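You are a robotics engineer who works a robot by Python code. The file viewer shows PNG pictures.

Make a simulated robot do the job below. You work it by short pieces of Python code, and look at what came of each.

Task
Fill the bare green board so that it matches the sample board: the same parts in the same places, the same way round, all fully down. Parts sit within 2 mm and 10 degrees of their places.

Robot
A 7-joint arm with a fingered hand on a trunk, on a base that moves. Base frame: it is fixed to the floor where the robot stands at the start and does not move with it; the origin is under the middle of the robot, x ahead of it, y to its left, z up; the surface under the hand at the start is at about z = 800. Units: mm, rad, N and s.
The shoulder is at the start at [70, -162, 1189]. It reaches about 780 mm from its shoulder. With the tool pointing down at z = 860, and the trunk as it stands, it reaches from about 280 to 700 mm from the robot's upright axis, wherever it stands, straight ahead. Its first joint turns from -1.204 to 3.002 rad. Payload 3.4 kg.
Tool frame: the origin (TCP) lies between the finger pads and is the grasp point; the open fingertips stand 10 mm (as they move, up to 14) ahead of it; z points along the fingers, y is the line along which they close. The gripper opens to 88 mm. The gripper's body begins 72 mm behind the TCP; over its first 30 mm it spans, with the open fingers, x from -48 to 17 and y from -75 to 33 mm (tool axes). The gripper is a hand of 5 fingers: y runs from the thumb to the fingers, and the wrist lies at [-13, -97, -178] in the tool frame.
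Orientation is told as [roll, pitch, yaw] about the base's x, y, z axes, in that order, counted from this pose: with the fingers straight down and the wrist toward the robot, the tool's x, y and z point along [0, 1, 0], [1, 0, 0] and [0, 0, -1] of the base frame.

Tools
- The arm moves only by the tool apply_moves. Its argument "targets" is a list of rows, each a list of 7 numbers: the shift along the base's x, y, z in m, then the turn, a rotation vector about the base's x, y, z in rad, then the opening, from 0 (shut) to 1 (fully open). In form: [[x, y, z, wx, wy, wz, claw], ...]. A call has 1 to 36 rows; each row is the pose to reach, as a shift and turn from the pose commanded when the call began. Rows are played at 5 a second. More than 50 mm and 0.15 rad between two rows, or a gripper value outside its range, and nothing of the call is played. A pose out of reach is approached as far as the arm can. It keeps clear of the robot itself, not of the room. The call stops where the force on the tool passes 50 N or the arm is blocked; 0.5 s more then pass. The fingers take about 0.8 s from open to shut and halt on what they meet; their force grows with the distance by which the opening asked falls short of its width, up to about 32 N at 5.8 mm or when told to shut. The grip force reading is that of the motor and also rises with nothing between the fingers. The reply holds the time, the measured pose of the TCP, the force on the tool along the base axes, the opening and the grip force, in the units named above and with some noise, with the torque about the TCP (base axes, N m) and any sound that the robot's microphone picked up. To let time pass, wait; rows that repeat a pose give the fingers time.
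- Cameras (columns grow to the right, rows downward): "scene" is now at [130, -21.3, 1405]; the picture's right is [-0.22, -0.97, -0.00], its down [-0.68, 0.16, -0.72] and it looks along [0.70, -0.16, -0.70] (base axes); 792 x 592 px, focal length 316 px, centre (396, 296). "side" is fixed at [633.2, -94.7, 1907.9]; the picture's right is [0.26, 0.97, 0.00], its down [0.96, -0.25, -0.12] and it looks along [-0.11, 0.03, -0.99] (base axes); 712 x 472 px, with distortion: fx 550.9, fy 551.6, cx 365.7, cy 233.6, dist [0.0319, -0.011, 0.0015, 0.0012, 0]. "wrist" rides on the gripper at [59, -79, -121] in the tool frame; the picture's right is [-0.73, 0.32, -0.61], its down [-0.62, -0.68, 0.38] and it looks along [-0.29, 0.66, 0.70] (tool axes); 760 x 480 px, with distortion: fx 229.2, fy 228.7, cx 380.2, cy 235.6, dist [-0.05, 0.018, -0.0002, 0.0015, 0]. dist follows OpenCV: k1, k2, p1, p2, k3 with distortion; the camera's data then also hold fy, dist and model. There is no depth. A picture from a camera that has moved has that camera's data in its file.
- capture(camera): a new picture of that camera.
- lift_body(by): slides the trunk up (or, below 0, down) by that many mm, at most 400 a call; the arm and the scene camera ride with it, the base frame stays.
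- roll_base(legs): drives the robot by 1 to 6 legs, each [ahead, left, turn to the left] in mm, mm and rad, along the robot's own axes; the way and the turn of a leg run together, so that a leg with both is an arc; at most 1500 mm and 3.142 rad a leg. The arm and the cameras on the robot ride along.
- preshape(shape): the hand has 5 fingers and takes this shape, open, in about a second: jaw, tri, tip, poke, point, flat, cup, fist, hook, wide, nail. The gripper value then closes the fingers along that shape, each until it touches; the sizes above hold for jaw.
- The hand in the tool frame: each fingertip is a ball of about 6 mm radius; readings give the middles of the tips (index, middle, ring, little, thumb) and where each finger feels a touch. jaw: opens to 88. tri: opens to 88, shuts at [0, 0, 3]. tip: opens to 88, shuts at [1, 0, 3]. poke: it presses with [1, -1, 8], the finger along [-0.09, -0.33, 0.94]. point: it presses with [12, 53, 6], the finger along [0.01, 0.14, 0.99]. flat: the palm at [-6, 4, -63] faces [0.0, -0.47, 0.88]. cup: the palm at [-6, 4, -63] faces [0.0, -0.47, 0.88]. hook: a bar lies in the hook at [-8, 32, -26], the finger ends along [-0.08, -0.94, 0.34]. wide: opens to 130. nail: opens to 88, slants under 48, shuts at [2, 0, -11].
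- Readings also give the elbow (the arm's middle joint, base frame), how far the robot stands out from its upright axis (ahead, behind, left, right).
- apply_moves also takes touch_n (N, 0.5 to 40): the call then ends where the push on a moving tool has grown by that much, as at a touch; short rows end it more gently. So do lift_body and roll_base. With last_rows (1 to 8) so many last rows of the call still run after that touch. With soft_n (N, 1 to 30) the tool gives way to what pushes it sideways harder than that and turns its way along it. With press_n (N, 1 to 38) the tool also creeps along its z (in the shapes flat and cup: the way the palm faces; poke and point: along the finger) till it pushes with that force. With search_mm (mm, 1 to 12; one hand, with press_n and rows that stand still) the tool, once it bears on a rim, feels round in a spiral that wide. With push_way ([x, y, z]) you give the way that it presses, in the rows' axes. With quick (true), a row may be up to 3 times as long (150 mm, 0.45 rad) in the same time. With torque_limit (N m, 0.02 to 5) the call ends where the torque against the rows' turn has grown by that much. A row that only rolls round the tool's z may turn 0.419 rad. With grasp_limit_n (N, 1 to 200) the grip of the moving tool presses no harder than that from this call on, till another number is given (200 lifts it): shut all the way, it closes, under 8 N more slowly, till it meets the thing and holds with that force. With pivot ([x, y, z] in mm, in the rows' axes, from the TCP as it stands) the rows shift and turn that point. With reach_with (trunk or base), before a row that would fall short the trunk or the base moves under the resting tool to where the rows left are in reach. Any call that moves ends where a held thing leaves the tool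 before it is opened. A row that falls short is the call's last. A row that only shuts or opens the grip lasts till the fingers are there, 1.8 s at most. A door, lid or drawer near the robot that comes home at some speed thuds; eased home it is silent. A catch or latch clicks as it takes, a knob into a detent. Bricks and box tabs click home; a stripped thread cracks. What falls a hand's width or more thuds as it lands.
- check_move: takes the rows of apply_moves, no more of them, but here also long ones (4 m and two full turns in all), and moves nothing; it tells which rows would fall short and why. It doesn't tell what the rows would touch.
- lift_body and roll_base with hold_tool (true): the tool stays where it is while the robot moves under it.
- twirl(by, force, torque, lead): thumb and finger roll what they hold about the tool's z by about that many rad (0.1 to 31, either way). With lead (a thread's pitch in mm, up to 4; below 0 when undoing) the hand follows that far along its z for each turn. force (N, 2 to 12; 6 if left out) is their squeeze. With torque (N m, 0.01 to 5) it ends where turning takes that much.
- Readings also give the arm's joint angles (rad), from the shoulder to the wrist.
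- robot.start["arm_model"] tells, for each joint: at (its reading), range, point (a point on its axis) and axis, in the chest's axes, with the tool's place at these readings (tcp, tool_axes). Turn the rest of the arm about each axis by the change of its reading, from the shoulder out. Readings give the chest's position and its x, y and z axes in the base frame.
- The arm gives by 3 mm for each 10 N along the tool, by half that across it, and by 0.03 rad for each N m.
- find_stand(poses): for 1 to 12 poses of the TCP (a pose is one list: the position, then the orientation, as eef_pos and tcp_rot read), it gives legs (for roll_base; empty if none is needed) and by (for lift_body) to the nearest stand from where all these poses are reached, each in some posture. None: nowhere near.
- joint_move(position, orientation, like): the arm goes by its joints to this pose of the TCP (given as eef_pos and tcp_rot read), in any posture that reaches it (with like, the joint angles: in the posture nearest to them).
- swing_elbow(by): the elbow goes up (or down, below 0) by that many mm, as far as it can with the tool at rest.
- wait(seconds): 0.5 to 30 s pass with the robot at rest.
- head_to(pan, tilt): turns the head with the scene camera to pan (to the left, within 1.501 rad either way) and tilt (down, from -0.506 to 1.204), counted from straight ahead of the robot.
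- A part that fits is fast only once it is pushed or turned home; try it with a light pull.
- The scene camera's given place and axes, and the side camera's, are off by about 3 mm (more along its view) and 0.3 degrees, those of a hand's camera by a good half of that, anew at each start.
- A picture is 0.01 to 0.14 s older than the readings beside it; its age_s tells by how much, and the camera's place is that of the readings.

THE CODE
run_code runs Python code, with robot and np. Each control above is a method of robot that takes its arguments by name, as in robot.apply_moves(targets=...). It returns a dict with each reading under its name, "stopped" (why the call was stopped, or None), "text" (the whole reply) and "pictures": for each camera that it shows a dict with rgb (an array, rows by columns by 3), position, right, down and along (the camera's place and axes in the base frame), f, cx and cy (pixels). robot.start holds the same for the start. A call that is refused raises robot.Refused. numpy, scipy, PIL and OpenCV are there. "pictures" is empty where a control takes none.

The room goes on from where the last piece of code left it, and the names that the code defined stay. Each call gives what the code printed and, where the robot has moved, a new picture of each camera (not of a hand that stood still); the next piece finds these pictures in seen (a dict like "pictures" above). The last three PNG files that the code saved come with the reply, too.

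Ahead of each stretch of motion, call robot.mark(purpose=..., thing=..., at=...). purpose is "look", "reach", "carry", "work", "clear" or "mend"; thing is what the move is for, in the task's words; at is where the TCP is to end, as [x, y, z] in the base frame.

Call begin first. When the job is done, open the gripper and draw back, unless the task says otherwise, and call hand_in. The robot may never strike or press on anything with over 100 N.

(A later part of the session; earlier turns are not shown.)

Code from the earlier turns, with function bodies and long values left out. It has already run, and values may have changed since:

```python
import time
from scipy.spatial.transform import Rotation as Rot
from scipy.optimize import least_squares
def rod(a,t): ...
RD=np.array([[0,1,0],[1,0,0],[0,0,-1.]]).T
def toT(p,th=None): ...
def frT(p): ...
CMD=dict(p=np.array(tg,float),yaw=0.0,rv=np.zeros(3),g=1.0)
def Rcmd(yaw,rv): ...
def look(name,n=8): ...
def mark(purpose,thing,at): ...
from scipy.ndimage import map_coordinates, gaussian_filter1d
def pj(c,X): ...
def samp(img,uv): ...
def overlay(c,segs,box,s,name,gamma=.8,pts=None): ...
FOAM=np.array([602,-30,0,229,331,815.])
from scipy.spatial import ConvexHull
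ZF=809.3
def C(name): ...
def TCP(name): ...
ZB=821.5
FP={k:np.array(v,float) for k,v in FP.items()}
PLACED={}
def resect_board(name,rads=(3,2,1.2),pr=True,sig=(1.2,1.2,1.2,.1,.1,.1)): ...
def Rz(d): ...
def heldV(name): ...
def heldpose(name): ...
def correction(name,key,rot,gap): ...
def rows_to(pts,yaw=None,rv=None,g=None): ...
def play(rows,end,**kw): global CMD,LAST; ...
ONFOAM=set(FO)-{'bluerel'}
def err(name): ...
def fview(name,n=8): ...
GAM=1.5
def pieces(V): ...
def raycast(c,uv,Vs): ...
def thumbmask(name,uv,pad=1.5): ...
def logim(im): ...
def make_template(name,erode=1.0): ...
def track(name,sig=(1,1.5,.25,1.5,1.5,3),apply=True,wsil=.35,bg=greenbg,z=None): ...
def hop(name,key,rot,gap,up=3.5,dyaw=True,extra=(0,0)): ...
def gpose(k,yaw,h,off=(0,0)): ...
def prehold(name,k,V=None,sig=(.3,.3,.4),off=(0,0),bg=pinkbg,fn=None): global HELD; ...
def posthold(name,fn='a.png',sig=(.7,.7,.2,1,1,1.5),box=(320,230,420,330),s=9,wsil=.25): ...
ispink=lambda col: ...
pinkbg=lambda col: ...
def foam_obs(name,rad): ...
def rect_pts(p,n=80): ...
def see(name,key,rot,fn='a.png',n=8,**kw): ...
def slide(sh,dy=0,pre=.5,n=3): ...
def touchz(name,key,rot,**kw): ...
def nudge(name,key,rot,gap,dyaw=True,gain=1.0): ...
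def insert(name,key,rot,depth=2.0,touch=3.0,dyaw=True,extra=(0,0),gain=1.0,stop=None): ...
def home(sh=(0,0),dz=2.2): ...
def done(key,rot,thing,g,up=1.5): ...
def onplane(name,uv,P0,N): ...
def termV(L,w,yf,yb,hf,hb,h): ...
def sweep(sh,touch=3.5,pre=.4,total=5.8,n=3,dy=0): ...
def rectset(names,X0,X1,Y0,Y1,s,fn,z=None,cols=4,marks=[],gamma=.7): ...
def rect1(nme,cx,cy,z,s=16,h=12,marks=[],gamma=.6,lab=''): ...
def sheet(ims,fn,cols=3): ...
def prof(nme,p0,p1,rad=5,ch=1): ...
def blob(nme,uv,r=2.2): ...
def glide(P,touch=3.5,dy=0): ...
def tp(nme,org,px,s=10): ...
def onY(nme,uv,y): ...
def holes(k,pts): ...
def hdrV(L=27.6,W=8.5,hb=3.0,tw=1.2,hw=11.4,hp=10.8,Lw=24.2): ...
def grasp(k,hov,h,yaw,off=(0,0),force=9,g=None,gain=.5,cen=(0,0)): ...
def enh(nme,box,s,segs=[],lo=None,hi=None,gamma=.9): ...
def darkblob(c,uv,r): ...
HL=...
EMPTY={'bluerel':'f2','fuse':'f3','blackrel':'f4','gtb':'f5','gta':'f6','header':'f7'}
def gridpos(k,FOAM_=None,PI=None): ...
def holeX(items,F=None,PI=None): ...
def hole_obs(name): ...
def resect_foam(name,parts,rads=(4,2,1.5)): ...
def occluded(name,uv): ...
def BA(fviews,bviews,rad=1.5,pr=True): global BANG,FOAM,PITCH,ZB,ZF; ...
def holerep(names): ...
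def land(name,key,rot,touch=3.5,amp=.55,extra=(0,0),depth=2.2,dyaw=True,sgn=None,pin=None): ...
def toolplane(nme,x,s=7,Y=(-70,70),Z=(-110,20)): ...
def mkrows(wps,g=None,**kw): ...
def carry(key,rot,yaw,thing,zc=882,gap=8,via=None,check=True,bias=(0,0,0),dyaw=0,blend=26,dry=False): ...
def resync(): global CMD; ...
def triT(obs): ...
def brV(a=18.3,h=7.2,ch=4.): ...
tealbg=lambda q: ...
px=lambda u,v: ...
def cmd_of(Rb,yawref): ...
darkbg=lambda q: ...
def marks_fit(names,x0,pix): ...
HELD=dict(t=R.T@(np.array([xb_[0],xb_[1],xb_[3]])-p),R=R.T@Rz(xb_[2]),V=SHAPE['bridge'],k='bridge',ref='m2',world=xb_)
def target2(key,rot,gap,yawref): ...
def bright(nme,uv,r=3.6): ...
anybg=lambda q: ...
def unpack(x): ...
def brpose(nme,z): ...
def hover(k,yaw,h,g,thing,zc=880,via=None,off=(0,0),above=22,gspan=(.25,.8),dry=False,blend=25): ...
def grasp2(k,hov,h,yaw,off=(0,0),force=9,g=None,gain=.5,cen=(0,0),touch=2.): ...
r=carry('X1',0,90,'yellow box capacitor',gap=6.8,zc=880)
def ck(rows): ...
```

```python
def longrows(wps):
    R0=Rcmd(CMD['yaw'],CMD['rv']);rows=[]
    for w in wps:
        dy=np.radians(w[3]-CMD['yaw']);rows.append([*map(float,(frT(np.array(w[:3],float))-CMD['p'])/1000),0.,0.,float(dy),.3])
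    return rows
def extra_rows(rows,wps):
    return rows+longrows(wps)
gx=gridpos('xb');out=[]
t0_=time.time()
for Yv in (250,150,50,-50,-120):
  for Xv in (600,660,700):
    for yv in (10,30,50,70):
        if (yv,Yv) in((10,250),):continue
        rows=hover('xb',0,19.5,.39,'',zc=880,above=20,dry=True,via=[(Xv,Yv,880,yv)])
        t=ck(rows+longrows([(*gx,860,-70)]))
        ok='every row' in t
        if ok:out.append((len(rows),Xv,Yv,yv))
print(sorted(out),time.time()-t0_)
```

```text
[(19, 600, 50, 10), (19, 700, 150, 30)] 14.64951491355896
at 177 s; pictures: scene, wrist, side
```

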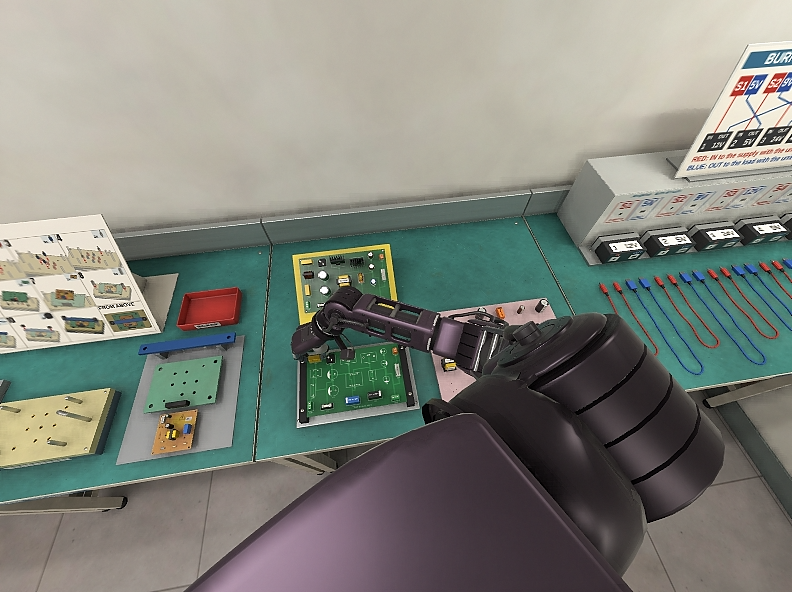

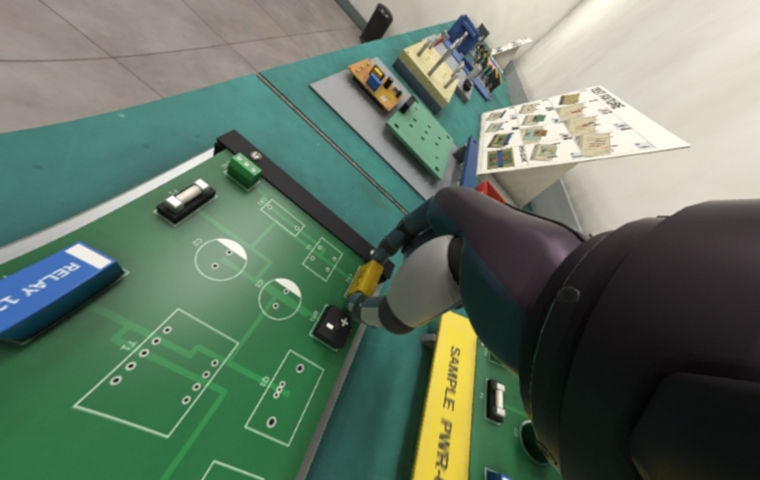

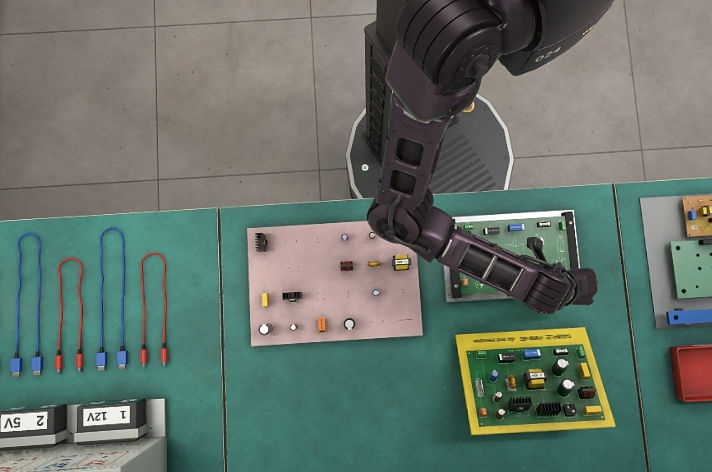

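```python
def mkrows5(wps,g=None,step=42.,rstep=.13,gspan=(.25,.8),blend=25.):
    "wps: (X,Y,Z,yaw,pitch); pitch about the tool's x, fingers forward"
    P=[np.r_[toT(CMD['p']),CMD['yaw'],0]]+[np.array(w,float) for w in wps];k=step/np.degrees(rstep);sc=np.array([1,1,1,k,k]);Q=[p*sc for p in P]
    nrm=lambda d:np.maximum(np.linalg.norm(d[...,:3],axis=-1),np.linalg.norm(d[...,3:],axis=-1));pts=[Q[0]]
    for i in range(1,len(Q)-1):
        a,b,c=Q[i-1],Q[i],Q[i+1];la,lc=nrm(b-a),nrm(c-b);bl=blend if i in(1,len(Q)-2) else 90
        ra=min(bl*(2 if la>lc else 1),la*.5)/la;rc=min(bl*(1 if la>lc else 2),lc*.5)/lc;p0=b+(a-b)*ra;p2=b+(c-b)*rc
        for t in np.linspace(0,1,12):pts.append((1-t)**2*p0+2*t*(1-t)*b+t*t*p2)
    pts=np.array(pts+[Q[-1]]);s=np.r_[0,np.cumsum(nrm(np.diff(pts,axis=0))+1e-9)];L=s[-1];n=3
    while True:
        w=np.minimum(1,np.minimum((np.arange(n)+1)*.4,(n-np.arange(n))*.3))
        if L*w.max()/w.sum()<=step:break
        n+=1
    rows=[];R0=Rcmd(CMD['yaw'],CMD['rv']);g1=CMD['g'] if g is None else g;prev=np.zeros(3)
    for f in np.cumsum(w)/w.sum():
        x=np.array([np.interp(f*L,s,pts[:,j]) for j in range(5)])/sc;R=Rcmd(x[3],CMD['rv']*(1-f));R=rod(R[:,0],-np.radians(x[4]))@R
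        dR=Rot.from_matrix(R@R0.T).as_rotvec();m=np.linalg.norm(dR)
        if m>1e-6 and np.linalg.norm(dR*(m-2*np.pi)/m-prev)<np.linalg.norm(dR-prev):dR=dR*(m-2*np.pi)/m
        prev=dR;rows.append([*map(float,(frT(x[:3])-CMD['p'])/1000),*map(float,dR),float(CMD['g']+(g1-CMD['g'])*np.clip((f-gspan[0])/(gspan[1]-gspan[0]),0,1))])
    return rows,dict(p=frT(P[-1][:3]),yaw=P[-1][3],rv=np.zeros(3),g=g1)
R_=Rcmd(0,np.zeros(3));print(toT((rod(R_[:,0],-np.radians(20))@R_)[:,2]))
T=gpose('xb',0,19.5);a=toT(CMD['p'])
def unflip(Xv,Yv,yv,pt,zc=888):
    return mkrows5([(a[0],a[1],zc,CMD['yaw'],0),(Xv,Yv,zc,yv,pt),(T[0],T[1],zc,T[3],0),(T[0],T[1],T[2]+20,T[3],0)],.39)
for pt in(10,20,30):
  for Xv in(640,690):
    o=[]
    for Yv in(100,20,-60):
      for yv in(10,25,40):
        rows,_=unflip(Xv,Yv,yv,pt);t=ck(rows+longrows([(*gx,860,-70)]));o.append(f"{len(rows)}{'N' if 'every row' in t else '-'}")
      o.append('|')
    print(pt,Xv,' '.join(o))
```

```text
[ 0.34  0.   -0.94]
10 640 20- 19- 18- | 19- 18- 18- | 18- 18- 20- |
10 690 21- 19- 18- | 19- 18- 18- | 18- 18- 20- |
20 640 21N 19- 18- | 19- 18- 19- | 18- 19- 20- |
20 690 21- 19- 18- | 19- 18- 19- | 18- 19- 20- |
30 640 21- 19- 18N | 19- 18- 19- | 19- 19- 21- |
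30 690 21- 19- 18N | 19- 18N 19- | 19- 20- 21- |
at 177 s; pictures: scene, wrist, side
```

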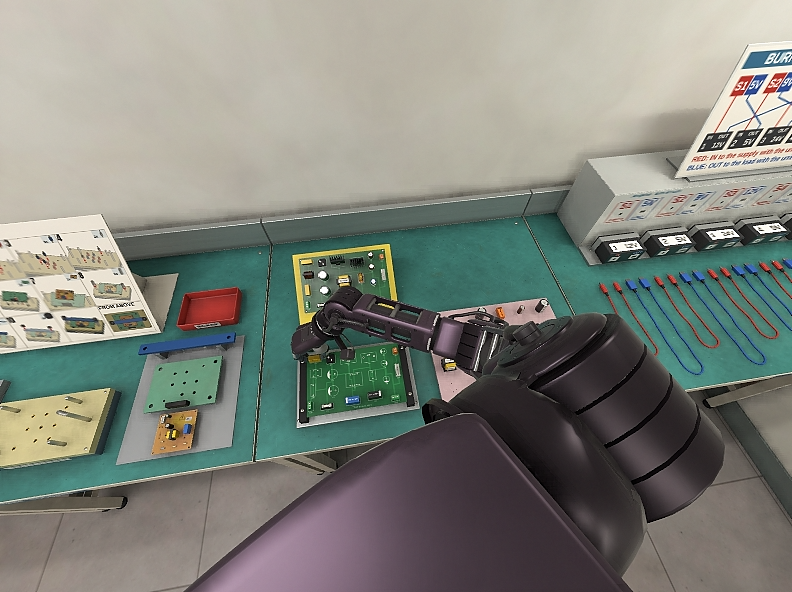

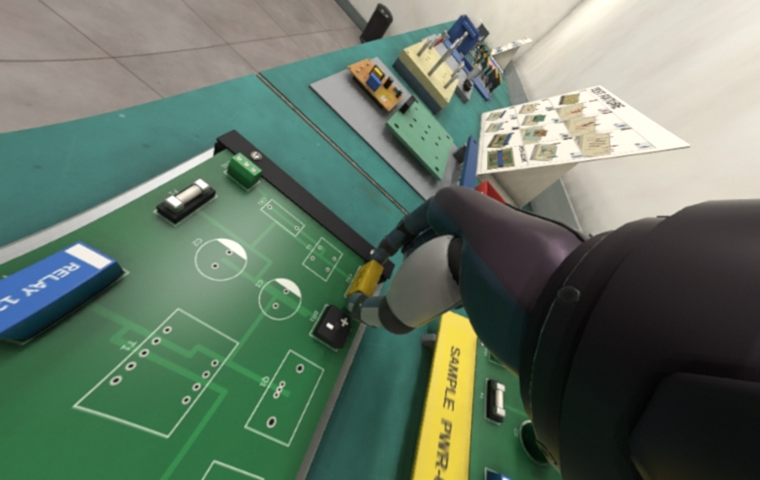

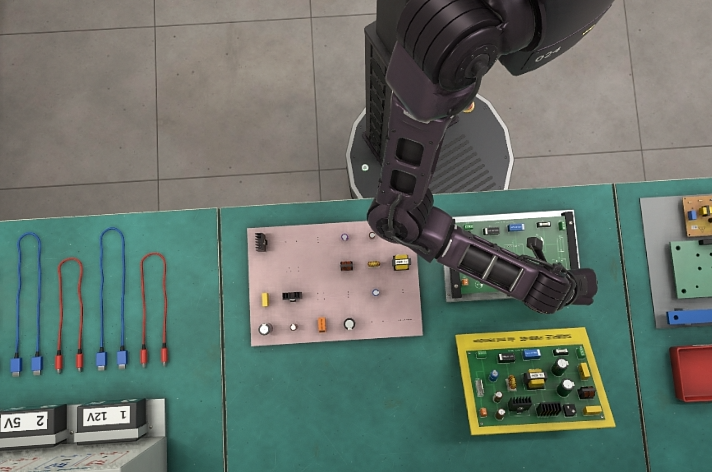

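```python
def chain(k,y0,key,y1,h=20):
    a=toT(CMD['p']);g=gridpos(k);f=FP[key][:2];W=[(a[0],a[1],885,CMD['yaw'])]
    def seg(A,B,n):return [tuple(np.array(A)+(np.array(B)-np.array(A))*t) for t in np.linspace(0,1,n+1)[1:]]
    W+=seg(W[-1],(*g,885,y0),8)+[(*g,ZF+h,y0),(*g,885,y0)];n1=len(W);W+=seg(W[-1],(*f,885,y1),12)+[(*f,ZB+h,y1)]
    t=ck(longrows(W));return 'OK' if 'every row' in t else f'(pick rows<={n1}) '+t[:150]
for k,y0,key,y1,h in (('xb',90,'X2',90,19),('xb',0,'X2',180,19),('xb',0,'X2',0,19),('choke',90,'CH',90,22),('toroid',0,'TO',90,24),('toroid',180,'TO',90,24),('trafo',90,'TR',90,28),('trafo',180,'TR',180,28),('trafo',0,'TR',0,28),
    ('browna',90,'CA',90,22),('browna',180,'CA',180,22),('brownb',0,'CB',90,22),('bluecap',90,'CC',180,22),('hsb',0,'HS1',90,32),('hsb',90,'HS1',180,32),('hsa',90,'HS2',90,32),('hsa',0,'HS2',0,32),('hsa',180,'HS2',180,32),('bigb',0,'BB',270,34),('bigb',0,'BA',270,34),('bigb',90,'BA',0,34),('biga',0,'BB',90,34),('biga',90,'BA',180,34)):
    print(k,y0,key,y1,chain(k,y0,key,y1,h))
```

```text
xb 90 X2 90 (pick rows<=11) would fall short: row 10 (row 10: joint 6 at its end (1 is at the shoulder); short by 27.0 mm and 0.0 rad; another posture of the arm reaches the last
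xb 0 X2 180 OK
xb 0 X2 0 (pick rows<=11) would fall short: row 15, 16, 17, 18, 19, 20, 21, 22, 23, 24 (row 15: the arm would meet the robot's body; short by 13.0 mm and 0.0 rad; another postu
choke 90 CH 90 OK
toroid 0 TO 90 (pick rows<=11) would fall short: row 8, 9, 10, 11, 12 (row 8: the arm would meet the robot's body; short by 8.0 mm and 0.035 rad; another posture of the arm reaches 
toroid 180 TO 90 OK
trafo 90 TR 90 OK
trafo 180 TR 180 OK
trafo 0 TR 0 (pick rows<=11) would fall short: row 8, 9, 10, 11, 12, 13, 14, 15, 16, 17, 18, 19, 20, 21, 22, 23, 24 (row 8: the arm would meet the robot's body; short by 36.0 mm a
browna 90 CA 90 OK
browna 180 CA 180 OK
brownb 0 CB 90 OK
bluecap 90 CC 180 OK
hsb 0 HS1 90 OK
hsb 90 HS1 180 OK
hsa 90 HS2 90 OK
hsa 0 HS2 0 (pick rows<=11) would fall short: row 17, 18, 19, 20, 21, 22, 23, 24 (row 17: the arm would meet the robot's body; short by 20.0 mm and 0.0 rad; another posture of th
hsa 180 HS2 180 OK
bigb 0 BB 270 OK
bigb 0 BA 270 OK
bigb 90 BA 0 (pick rows<=11) would fall short: row 9, 10, 11, 20, 21, 22, 23, 24 (row 9: joint 6 at its end (1 is at the shoulder); short by 22.0 mm and 0.0 rad; another posture o
biga 0 BB 90 OK
biga 90 BA 180 OK
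at 177 s; pictures: scene, wrist, side
```

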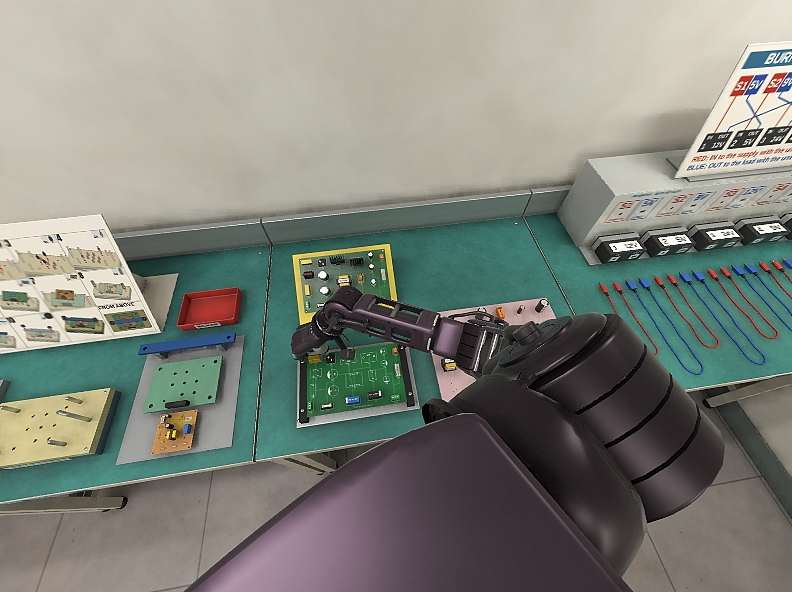

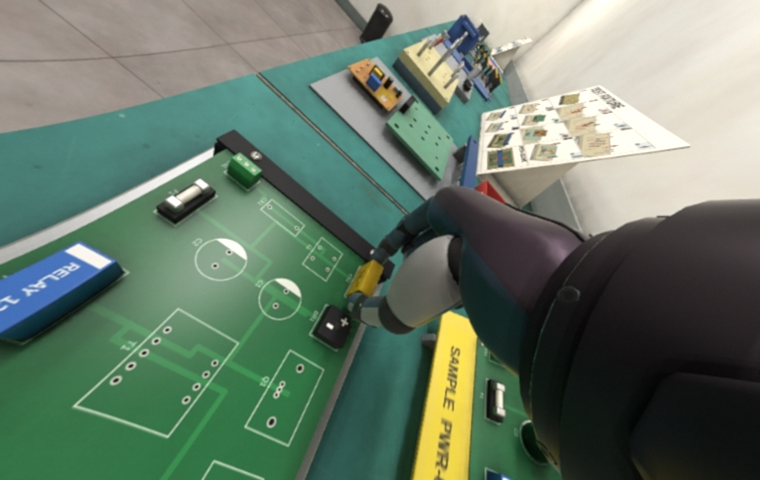

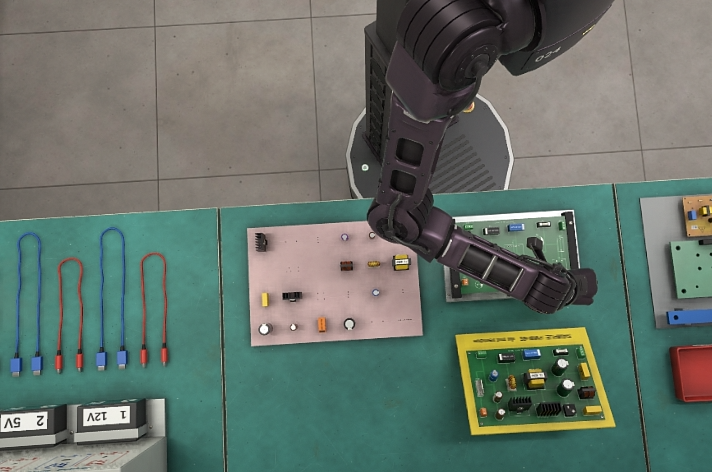

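```python
PC=np.array([.3,.6,4.2])
def gpose2(k,yaw,h,off=(0,0),lean=0,pitch=0):
    R=Rz(yaw+FOAM[2])@RD;R=rod(R[:,0],-np.radians(pitch))@R;R=rod(Rz(yaw+FOAM[2])@RD[:,1],np.radians(-lean))@R
    yw,rv=cmd_of(R,yaw);return np.r_[np.r_[gridpos(k)+off,ZF+h-4.2]-R@PC,yw],rv
def hover(k,yaw,h,g,thing,zc=880,via=None,off=(0,0),above=22,gspan=(.25,.8),dry=False,blend=25,lean=0,pitch=0):
    T,rv=gpose2(k,yaw,h,off,lean,pitch);a=toT(CMD['p'])
    wps=[(a[0],a[1],zc,CMD['yaw'])]+(via or [])+[(T[0],T[1],max(zc,T[2]+above+18),T[3]),T+[0,0,above,0]]
    rows,end=mkrows(wps,g,blend=blend,gspan=gspan,rv=rv);low=rows[-1][:2]+[rows[-1][2]-(above+3)/1000]+rows[-1][3:]
    if dry:return rows+[low]
    t=ck(rows+[low]);print(len(rows),t)
    if 'every row' not in t:return None
    global GR;GR=dict(k=k,yaw=yaw,h=h,off=off,lean=lean,pitch=pitch,thing=thing)
    mark('reach',thing,T);return play(rows,end)
def grasp(hov,force,g=None,gain=.5,cen=(0,0),touch=None,**kw):
    G={**GR,**kw};T,rv=gpose2(G['k'],G['yaw'],G['h'],G['off'],G['lean'],G['pitch']);T[:2]+=HELD['world'][:2]-gridpos(G['k'])-cen;e=err(hov);a=T-gain*e;a[3]=T[3];print('hover err',e,'aim',a)
    rows,end=mkrows([a],g,step=5.5 if touch else 9,gspan=(0,.3),rv=rv)
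    t=ck(rows)
    if 'every row' not in t:print(t);return None
    if touch:
        r=play(rows,end,touch_n=touch)
        if r['stopped']:return None
        rows,end=rows_to([toT(CMD['p'])],g=0.)
    else:rows+=[rows[-1][:6]+[0.]]*2;end['g']=0.
    return play(rows,end,grasp_limit_n=force)
def carry(key,rot,yaw,thing,zc=882,gap=6.8,via=None,bias=(0,0,0),dyaw=0,blend=26,dry=False,level=False,step=42.,rstep=.135):
    T,rv=target2(key,rot,gap,yaw)
    T[:3]+=bias;T[3]+=dyaw;a=toT(CMD['p'])
    wps=[(a[0],a[1],zc,CMD['yaw'])]+(via or [])+[(T[0],T[1],zc,T[3]),T+[0,0,6,0]]
    rows,end=mkrows(wps,blend=blend,rv=rv,step=step,rstep=rstep);R0=rows[-1]
    for dz in(3,5,6):rows.append([R0[0],R0[1],R0[2]-dz/1000]+R0[3:])
    end['p']=frT(T[:3]);low=R0[:2]+[R0[2]-(gap+9)/1000]+R0[3:]
    if dry:return rows,end
    t=ck(rows+[low]);print(len(rows),t,'lean',np.degrees(toT(rv)))
    if 'every row' not in t:return None
    mark('carry',thing,T-[0,0,gap,0]);r=play(rows,end)
    if r['stopped']:resync()
    return r
for lean in(0,5,10,15,20):
    print(lean,ck(hover('xb',90,18.5,.2,'',zc=880,above=20,dry=True,lean=lean)))
for pitch in(-4,-8):
    print('p',pitch,ck(hover('xb',90,18.5,.2,'',zc=880,above=20,dry=True,pitch=pitch)))
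```

```text
0 would fall short: row 16, 17, 18 (row 16: joint 6 at its end (1 is at the shoulder); short by 6.0 mm and 0.0 rad; the last pose is in reach with the trunk moved by -150.0 mm; with reach_with the robot looks for a place from which the rows are in reach)
5 would fall short: row 18 (row 18: joint 6 at its end (1 is at the shoulder); short by 22.0 mm and 0.0 rad; the last pose is in reach with the trunk moved by -150.0 mm; with reach_with the robot looks for a place from which the rows are in reach)
10 would fall short: row 18 (row 18: joint 6 at its end (1 is at the shoulder); short by 9.0 mm and 0.0 rad; the last pose is in reach with the trunk moved by -100.0 mm; with reach_with the robot looks for a place from which the rows are in reach)
15 every row is in reach
20 every row is in reach
p -4 would fall short: row 18 (row 18: joint 6 at its end (1 is at the shoulder); short by 12.0 mm and 0.0 rad; the last pose is in reach with the trunk moved by -100.0 mm; with reach_with the robot looks for a place from which the rows are in reach)
p -8 every row is in reach
at 177 s; pictures: scene, wrist, side
```

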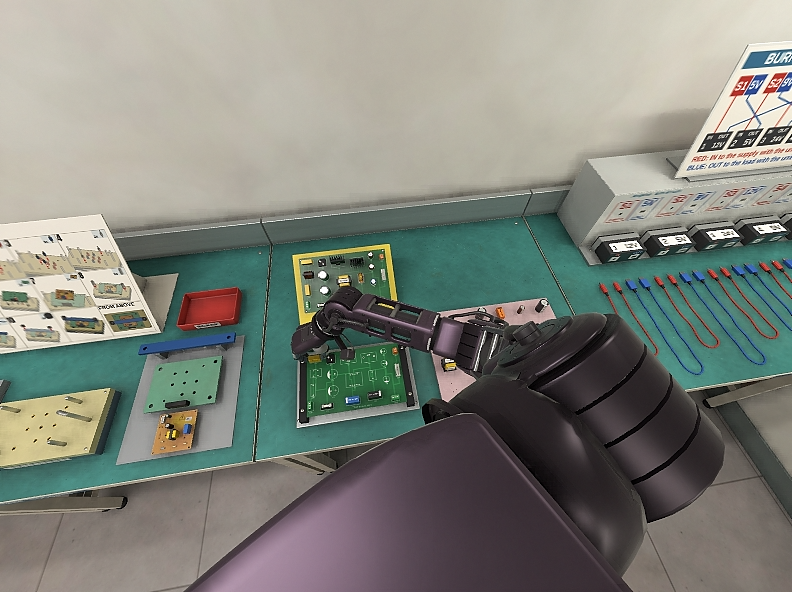

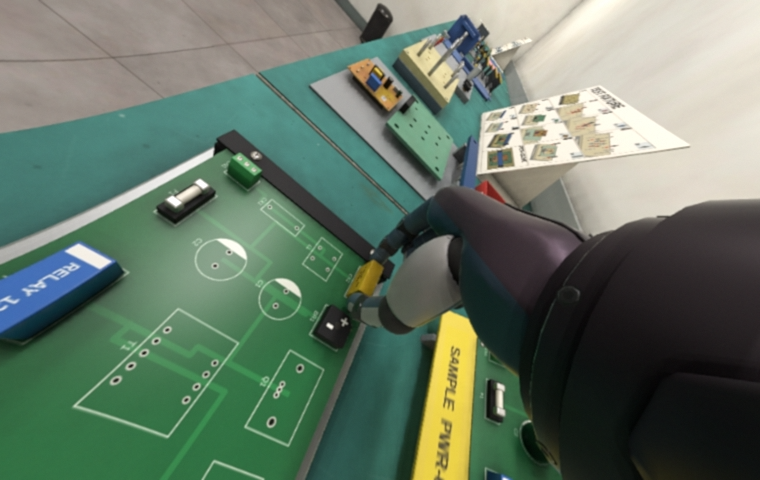

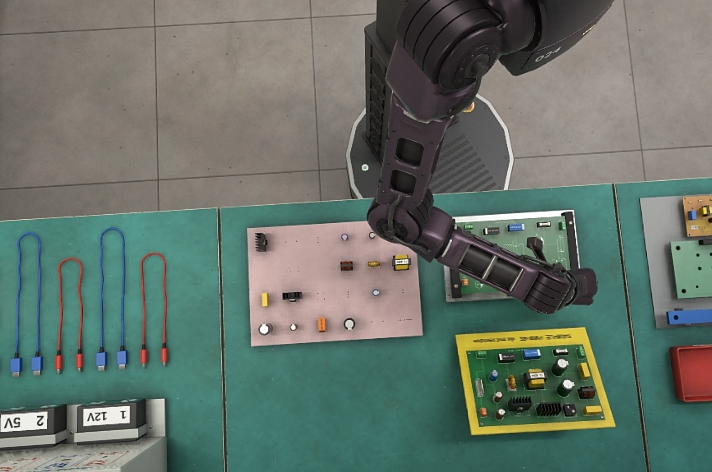

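```python
r=hover('xb',90,18.5,.19,'second yellow box capacitor',zc=882,above=22,lean=17)
if r:
    fview('f10');prehold('f10','xb',sig=(.1,.1,.2),fn='a.png')
```

```text
17 every row is in reach
t 182.0 stop None eef [ 628.72 -167.04  849.2 ] F [-1.    0.41 -0.1 ] M [0.0, 0.02, 0.02] open 15.2 gf 0.1 tips [0.5, 13.9, 4.0] [0.3, -15.2, 1.7] q [-0.552, 0.99, 0.271, 0.7, -0.923, 1.255, 0.553] cz 1326.0
   > joints allow a turn about the tool's z of: [3.491, -3.142]
f10 tcp [ 630.24 -168.46  850.66] [-16.64  -0.16  89.95] cmd [ 627.73 -168.57  850.93] 90.18792474200018
f10 d [-1.54 -0.93 -0.05 -0.03  0.    0.04] tcp [ 628.72 -168.3   849.66] edges 164 board 92 holes 14 0.15 sil 5 sd z 0.15
    f10:91/0.06
off grid [-0.29  0.08 -0.  ]
at 182 s; pictures: scene, wrist, side, a.png
```

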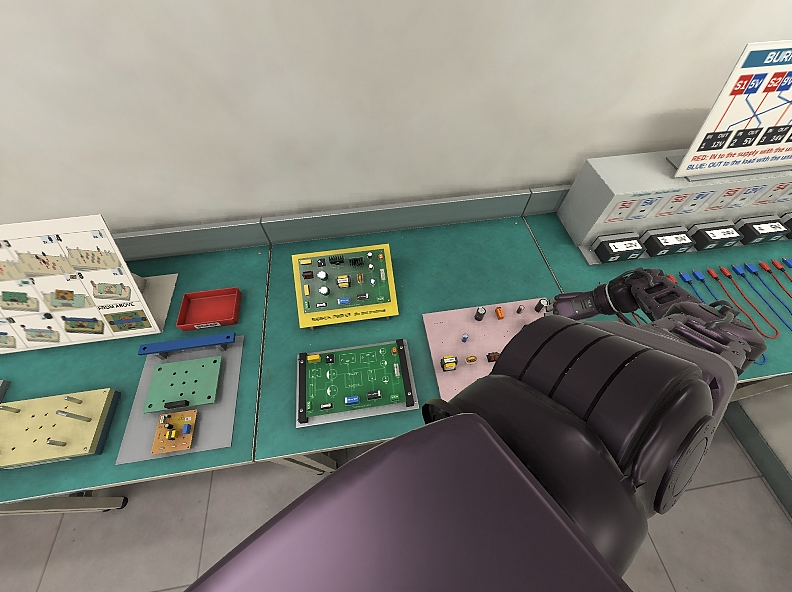

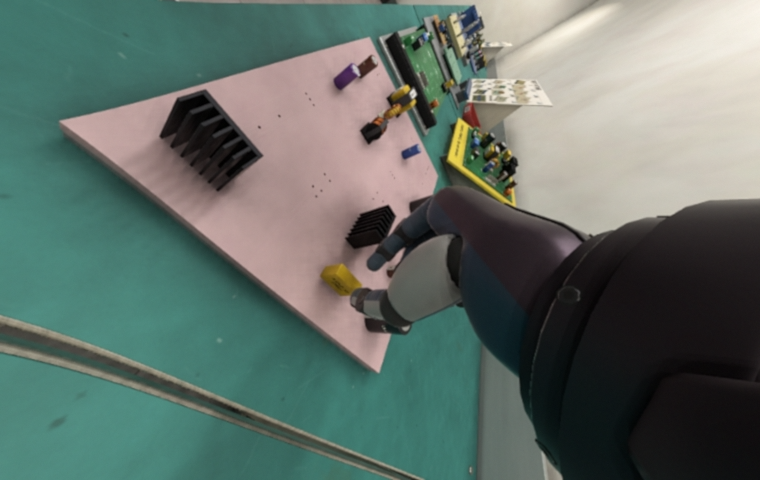

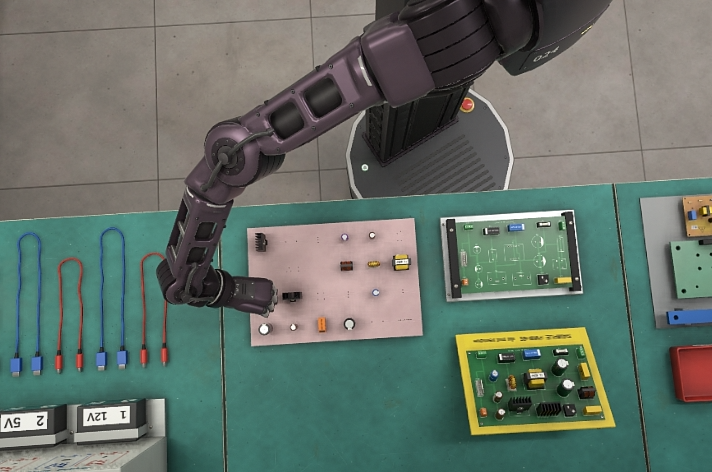

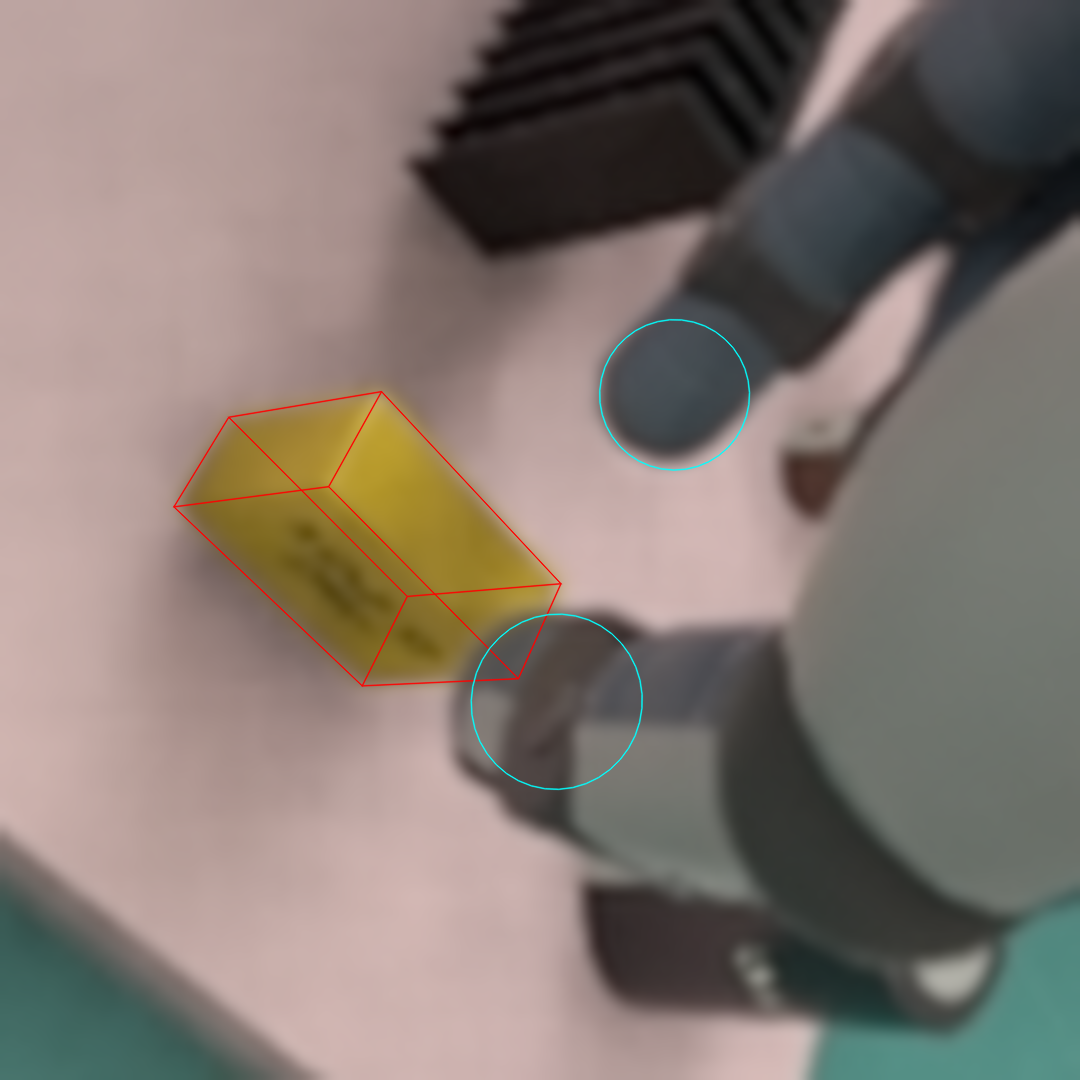

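```python
r=grasp('f10',5.5,touch=2.)
fview('h10')
if r:posthold('h10',box=(310,230,410,330))
```

```text
hover err [ 0.99  0.27 -1.27 -0.19] aim [ 626.95 -168.62  829.57   90.19]
t 183.6 stop None eef [ 626.01 -169.32  830.2 ] F [-0.06 -0.22 -0.2 ] M [-0.03, -0.06, 0.02] open 15.2 gf 0.1 tips [0.5, 13.9, 4.0] [0.3, -15.2, 1.7] q [-0.37, 0.963, 0.18, 0.492, -0.97, 1.319, 0.452] cz 1326.0
   > joints allow a turn about the tool's z of: [3.491, -3.142]
t 184.6 stop None eef [ 626.11 -168.79  830.1 ] F [ 0.47  0.2  -0.5 ] M [0.0, -0.02, -0.01] open 5.7 gf 5.3 tips [1.6, 8.2, 4.2] [0.0, -10.0, 2.0] q [-0.372, 0.963, 0.18, 0.496, -0.97, 1.316, 0.454] cz 1326.0
   > mean force: [0.13, 0.4, -0.06]
   > touch: [[2.4, 5.0, 3.6], -, -, -, [0.0, -5.4, 1.2]]
   > joints allow a turn about the tool's z of: [3.491, -3.142]
h10 tcp [ 627.55 -169.2   828.72] [-16.67  -0.09  89.96] cmd [ 626.95 -168.62  829.57] 90.18792474200018
h10 d [-0.22 -0.48 -1.5  -0.1  -0.01  0.02] tcp [ 626.23 -169.69  829.56] edges 147 board 81 holes 12 0.15 sil 3 sd z 0.14
h10 track [ 0.94 -1.45  0.14  0.23 -1.   -0.77] sd [0.17 0.21 0.2  0.83 0.78 0.94] res 0.084 base shift [ 0.72 -1.55  0.2 ]
in tool [ 4.11  0.21 19.05]
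at 185 s; pictures: scene, wrist, side, a.png
```

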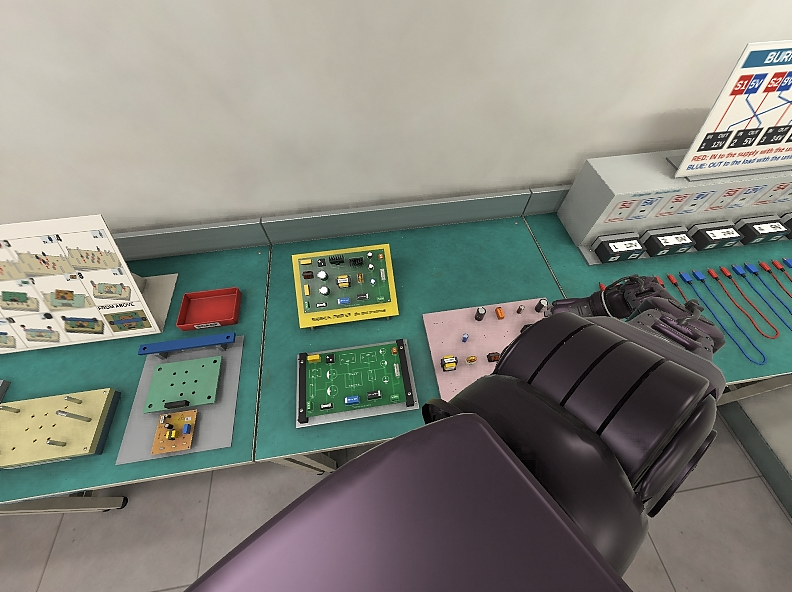

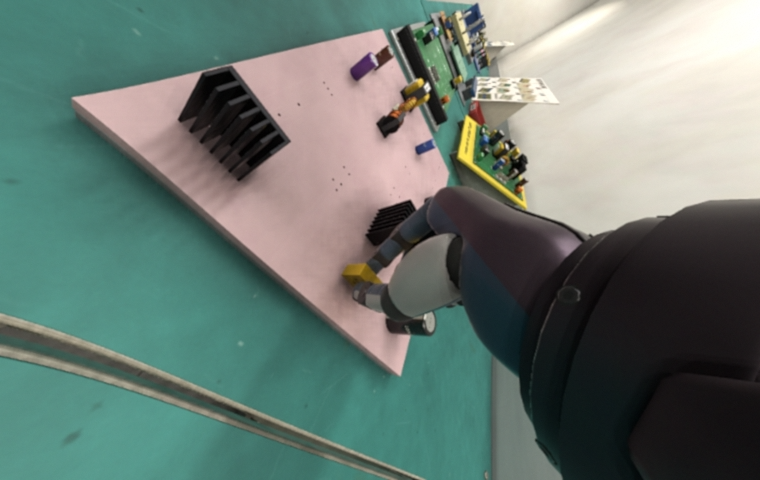

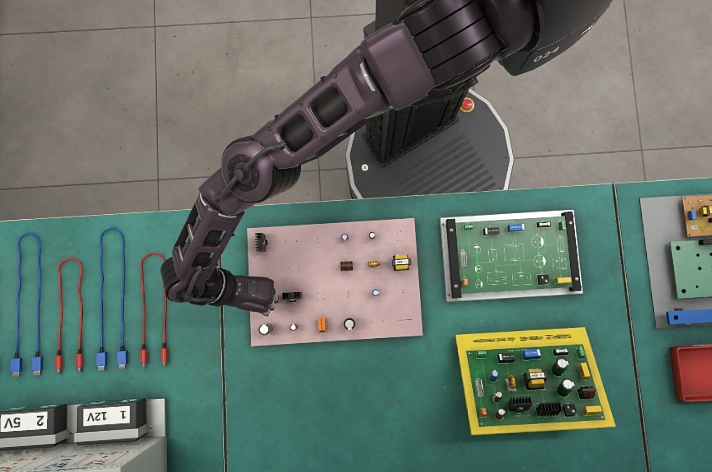

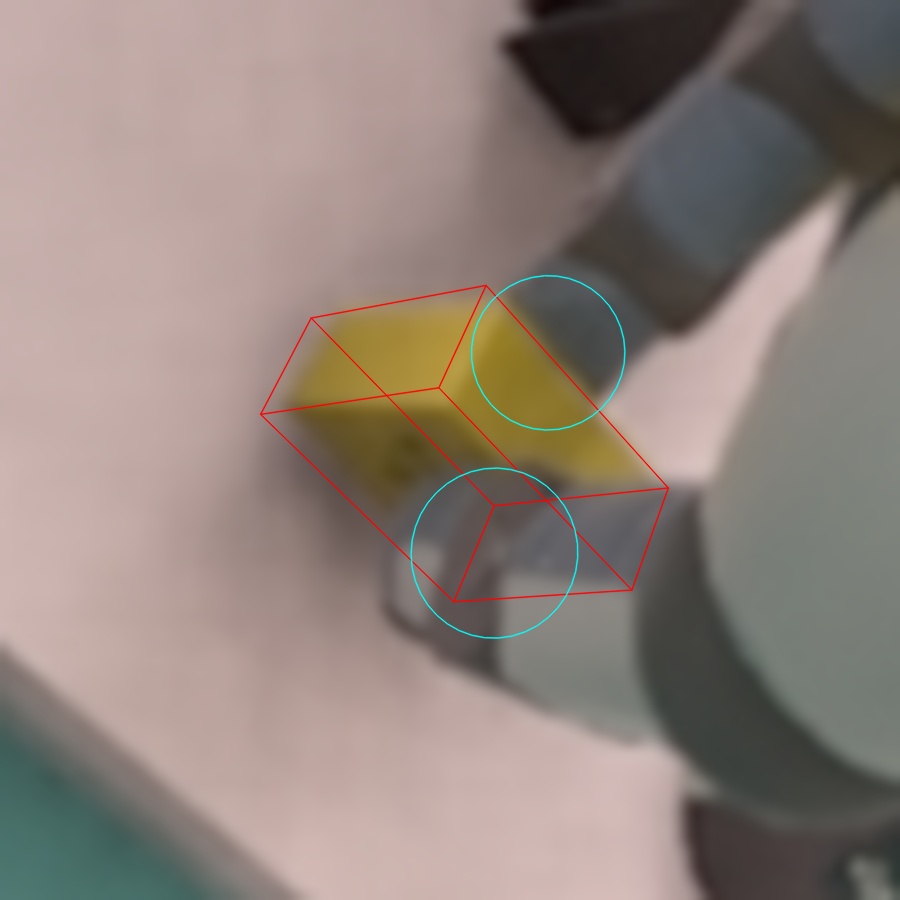

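```python
def vis_edges(V,cpos):
    "visible edges of convex pieces: list of (A,B,silhouette?)"
    out=[]
    for W in pieces_v(V):
        H=ConvexHull(W);eq=H.equations;fr=(eq[:,:3]@cpos+eq[:,3])>0;E={}
        for f,(s,nb) in enumerate(zip(H.simplices,H.neighbors)):
            for j in range(3):
                g=nb[j]
                if g<f or eq[f,:3]@eq[g,:3]>.97 and fr[f]==fr[g]:continue
                if fr[f] or fr[g]:a,b=np.delete(s,j);out.append((W[a],W[b],fr[f]!=fr[g]))
    return out
def pieces_v(V):return [V[i:i+8] for i in range(0,len(V),8)] if len(V) in(16,24,32) else [V]
def fingermask(name,uv,pad=1.2):
    return thumbmask(name,uv,pad)
def edgefit(name,V=None,sig=(1.5,1.5,.2,4,4,4),rads=(3,2,1.3,1.3),piv=None,apply=True,gmin=2.0,keep=None,fn=None,box=(325,240,405,320),grow=0,dz=0):
    V=HELD['V'] if V is None else V;c=C(name);p,R=TCP(name);t0,R0=HELD['t'].copy(),HELD['R'].copy();piv=PC if piv is None else piv;sig=np.array(sig,float);cp=toT(c['position'])
    def pose(x):D=Rot.from_rotvec(np.radians(x[3:])).as_matrix();return D@(t0-piv)+piv+x[:3],D@R0
    def W(x,P):t,Rp=pose(x);return (P@Rp.T+t)@R.T+p
    x=np.zeros(6);xm=np.array([0,0,dz,0,0,0.])
    for rad in rads:
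        t,Rp=pose(x);cl=Rp.T@(R.T@(cp-p)-t);X=[];T=[]
        for A,B,sil in vis_edges(V,cl):
            L=np.linalg.norm(np.diff(pj(c,W(x,np.array([A,B]))),axis=0));n=int((L-2.4)/.8)
            if n<1:continue
            for f in np.linspace(1.2/L,1-1.2/L,n+1):X.append(A+(B-A)*f);T.append((B-A)/np.linalg.norm(B-A))
        X=np.array(X);T=np.array(T);Xw=W(x,X)
        if len(V) in(16,24,32):
            hit,ok=raycast(c,pj(c,Xw),pieces(W(x,V)));k=~(ok&(np.linalg.norm(hit-cp,axis=1)<np.linalg.norm(Xw-cp,axis=1)-.8));X,T,Xw=X[k],T[k],Xw[k]
        uv=pj(c,Xw);tt=pj(c,W(x,X+.2*T))-uv;tt/=np.linalg.norm(tt,axis=1,keepdims=True);n=np.c_[-tt[:,1],tt[:,0]];s=np.arange(-rad-2,rad+2.01,.25)
        pr=sum(samp(c['rgb'],uv[:,None]+s[None,:,None]*n[:,None]+k*tt[:,None]) for k in(-.7,0,.7))/3;pl=(np.clip(pr,1,255)/255)**GAM;m=pl.mean(1,keepdims=True)
        g=np.linalg.norm(gaussian_filter1d(pl,1.5,axis=1,order=1,mode='nearest')*255/GAM*m**(1/GAM-1),axis=2)*4;g2=g.copy();g2[:,:8]=0;g2[:,-8:]=0;j=g2.argmax(1);a=np.arange(len(j))
        den=g[a,j-1]-2*g[a,j]+g[a,j+1];P=uv+(s[j]+.25*np.clip(.5*(g[a,j-1]-g[a,j+1])/np.minimum(den,-1e-9),-1,1))[:,None]*n
        ok=(j>8)&(j<len(s)-9)&(g[a,j]>gmin)&~fingermask(name,P)&~fingermask(name,uv)
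        if keep is not None:ok&=keep(P,X)
        X,P,n=X[ok],P[ok],n[ok]
        def res(x):e=((pj(c,W(x,X))-P)*n).sum(1)/.35;return np.r_[np.sign(e)*np.sqrt(np.log1p(e*e))*.6,(x-xm)/sig]
        sol=least_squares(res,x);x=sol.x
    sd=np.sqrt(np.diag(np.linalg.inv(sol.jac.T@sol.jac)));t,Rp=pose(x);print(name,'edgefit',x,'sd',sd,'n',len(X),'med',np.median(np.abs(((pj(c,W(x,X))-P)*n).sum(1))).round(2),'base shift',t-t0)
    if apply:HELD['t'],HELD['R']=t,Rp
    if fn:overlay(c,[np.array([A,B]) for A,B,_ in vis_edges(W(x,V),cp)],box,11,fn,.7,pts=P)
    return x
x=HELD['world'];p,R=TCP('h10');HELD['t']=R.T@(np.array([x[0],x[1],ZF])-p);HELD['R']=R.T@Rz(x[2])
# start: leaning about its pins towards -Y
D=rod(np.array([1.,0,0]),np.radians(6));HELD['R']=R.T@D@Rz(x[2])
edgefit('h10',sig=(1,1,.3,5,5,4),piv=HELD['t'],fn='a.png');b,Rp=heldpose('h10');print(b-[*x[:2],ZF],np.degrees(Rot.from_matrix(Rp).as_rotvec()))
```

```text
h10 edgefit [-0.26 -0.06 -0.02 -0.28  0.67 -0.2 ] sd [0.18 0.21 0.29 0.48 0.5  0.63] n 120 med 0.07 base shift [-0.26 -0.06 -0.02]
[ 0.25 -0.06  0.09] [6.21 0.68 0.42]
at 185 s; pictures: a.png
```

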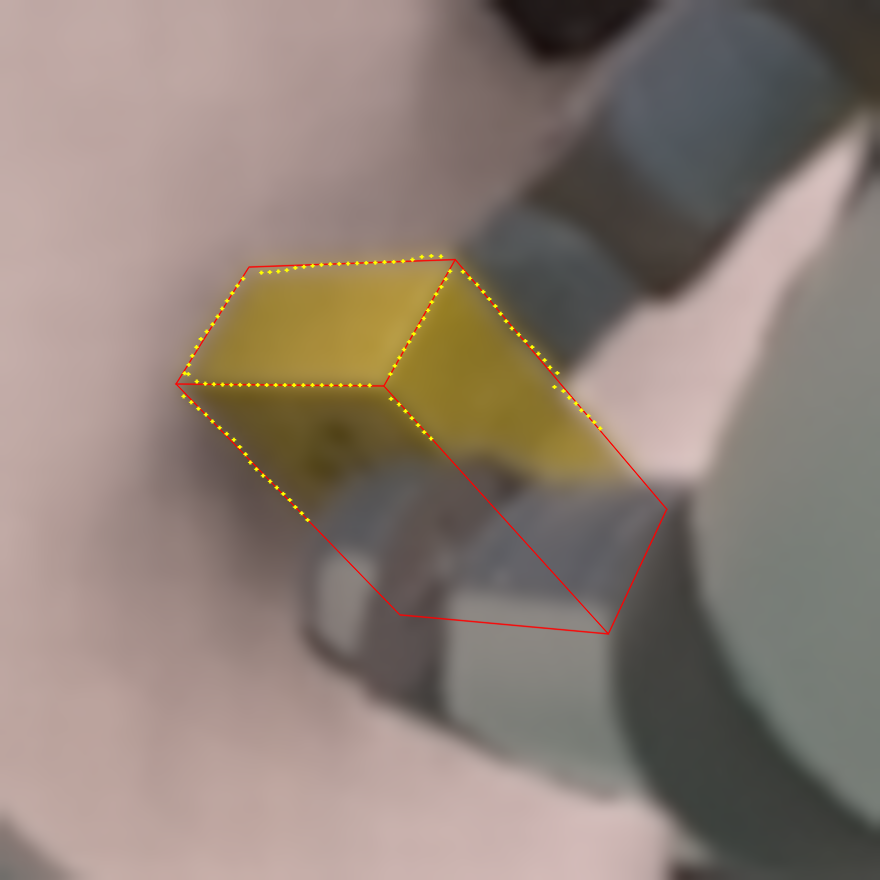

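```python
HELD['t']=HELD['t']+R.T@np.array([0,0,.4]);edgefit('h10',sig=(1,1,.1,5,5,4),piv=HELD['t'].copy());make_template('h10');HELD['ref']='h10';ONFOAM.discard('xb');EMPTY['xb']='f11'
def see2(name,key,rot,fn='a.png',n=8,**kw):
    c=look(name,n);c['placed']=dict(PLACED);c['held']=heldV(name);resect_board(name);edgefit(name,fn=fn,**kw);c['held']=heldV(name)
    if LAST['stopped']:CMD['p'][2]=.7*TCP(name)[0][2]+.3*LAST['eef_pos'][2];c['cmd']=dict(CMD)
    correction(name,key,rot,0);print('arm err',err(name))
r=carry('X2',0,90,'second yellow box capacitor',gap=7.5,zc=885)
if r and not r['stopped']: see2('b46','X2',0)
```

```text
h10 edgefit [ 0.21 -0.22  0.   -0.12 -0.14  0.16] sd [0.16 0.15 0.1  0.47 0.49 0.62] n 120 med 0.06 base shift [ 0.21 -0.22  0.  ]
21 every row is in reach lean [ -6.21 -17.17   0.93]
t 191.1 stop None eef [548.65 415.87 850.  ] F [-0.55 -0.31  0.4 ] M [0.01, 0.02, 0.01] open 3.5 gf 5.0 tips [0.3, 6.7, 3.7] [0.5, -10.6, 1.8] q [0.436, 0.538, -1.274, 1.868, 0.199, -1.002, 0.161] cz 1327.5
   > touch: [[0.6, 4.9, 3.5], -, -, -, [0.4, -5.8, 2.6]]
   > joints allow a turn about the tool's z of: [1.571, -2.967]
b46 tcp [549.66 418.52 851.3 ] [-16.87   6.09  89.84] cmd [552.43 416.88 850.37] 89.87289534920404
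b46 d [-1.34  0.3  -0.59  0.04 -0.01 -0.07] n 125 med 0.051 tcp [548.94 417.34 850.63]
b46 edgefit [ 0.22 -0.79 -0.02  7.28  0.53 -1.38] sd [0.11 0.17 0.2  0.53 0.55 0.72] n 125 med 0.17 base shift [ 0.35 -2.68 -0.05]
b46 base off [-3.97 -2.16  7.98] turn needed (deg) [ 7.22 -0.81  1.01]
arm err [-3.49  0.47  0.26 -0.1 ]
at 191 s; pictures: scene, wrist, side, a.png
```

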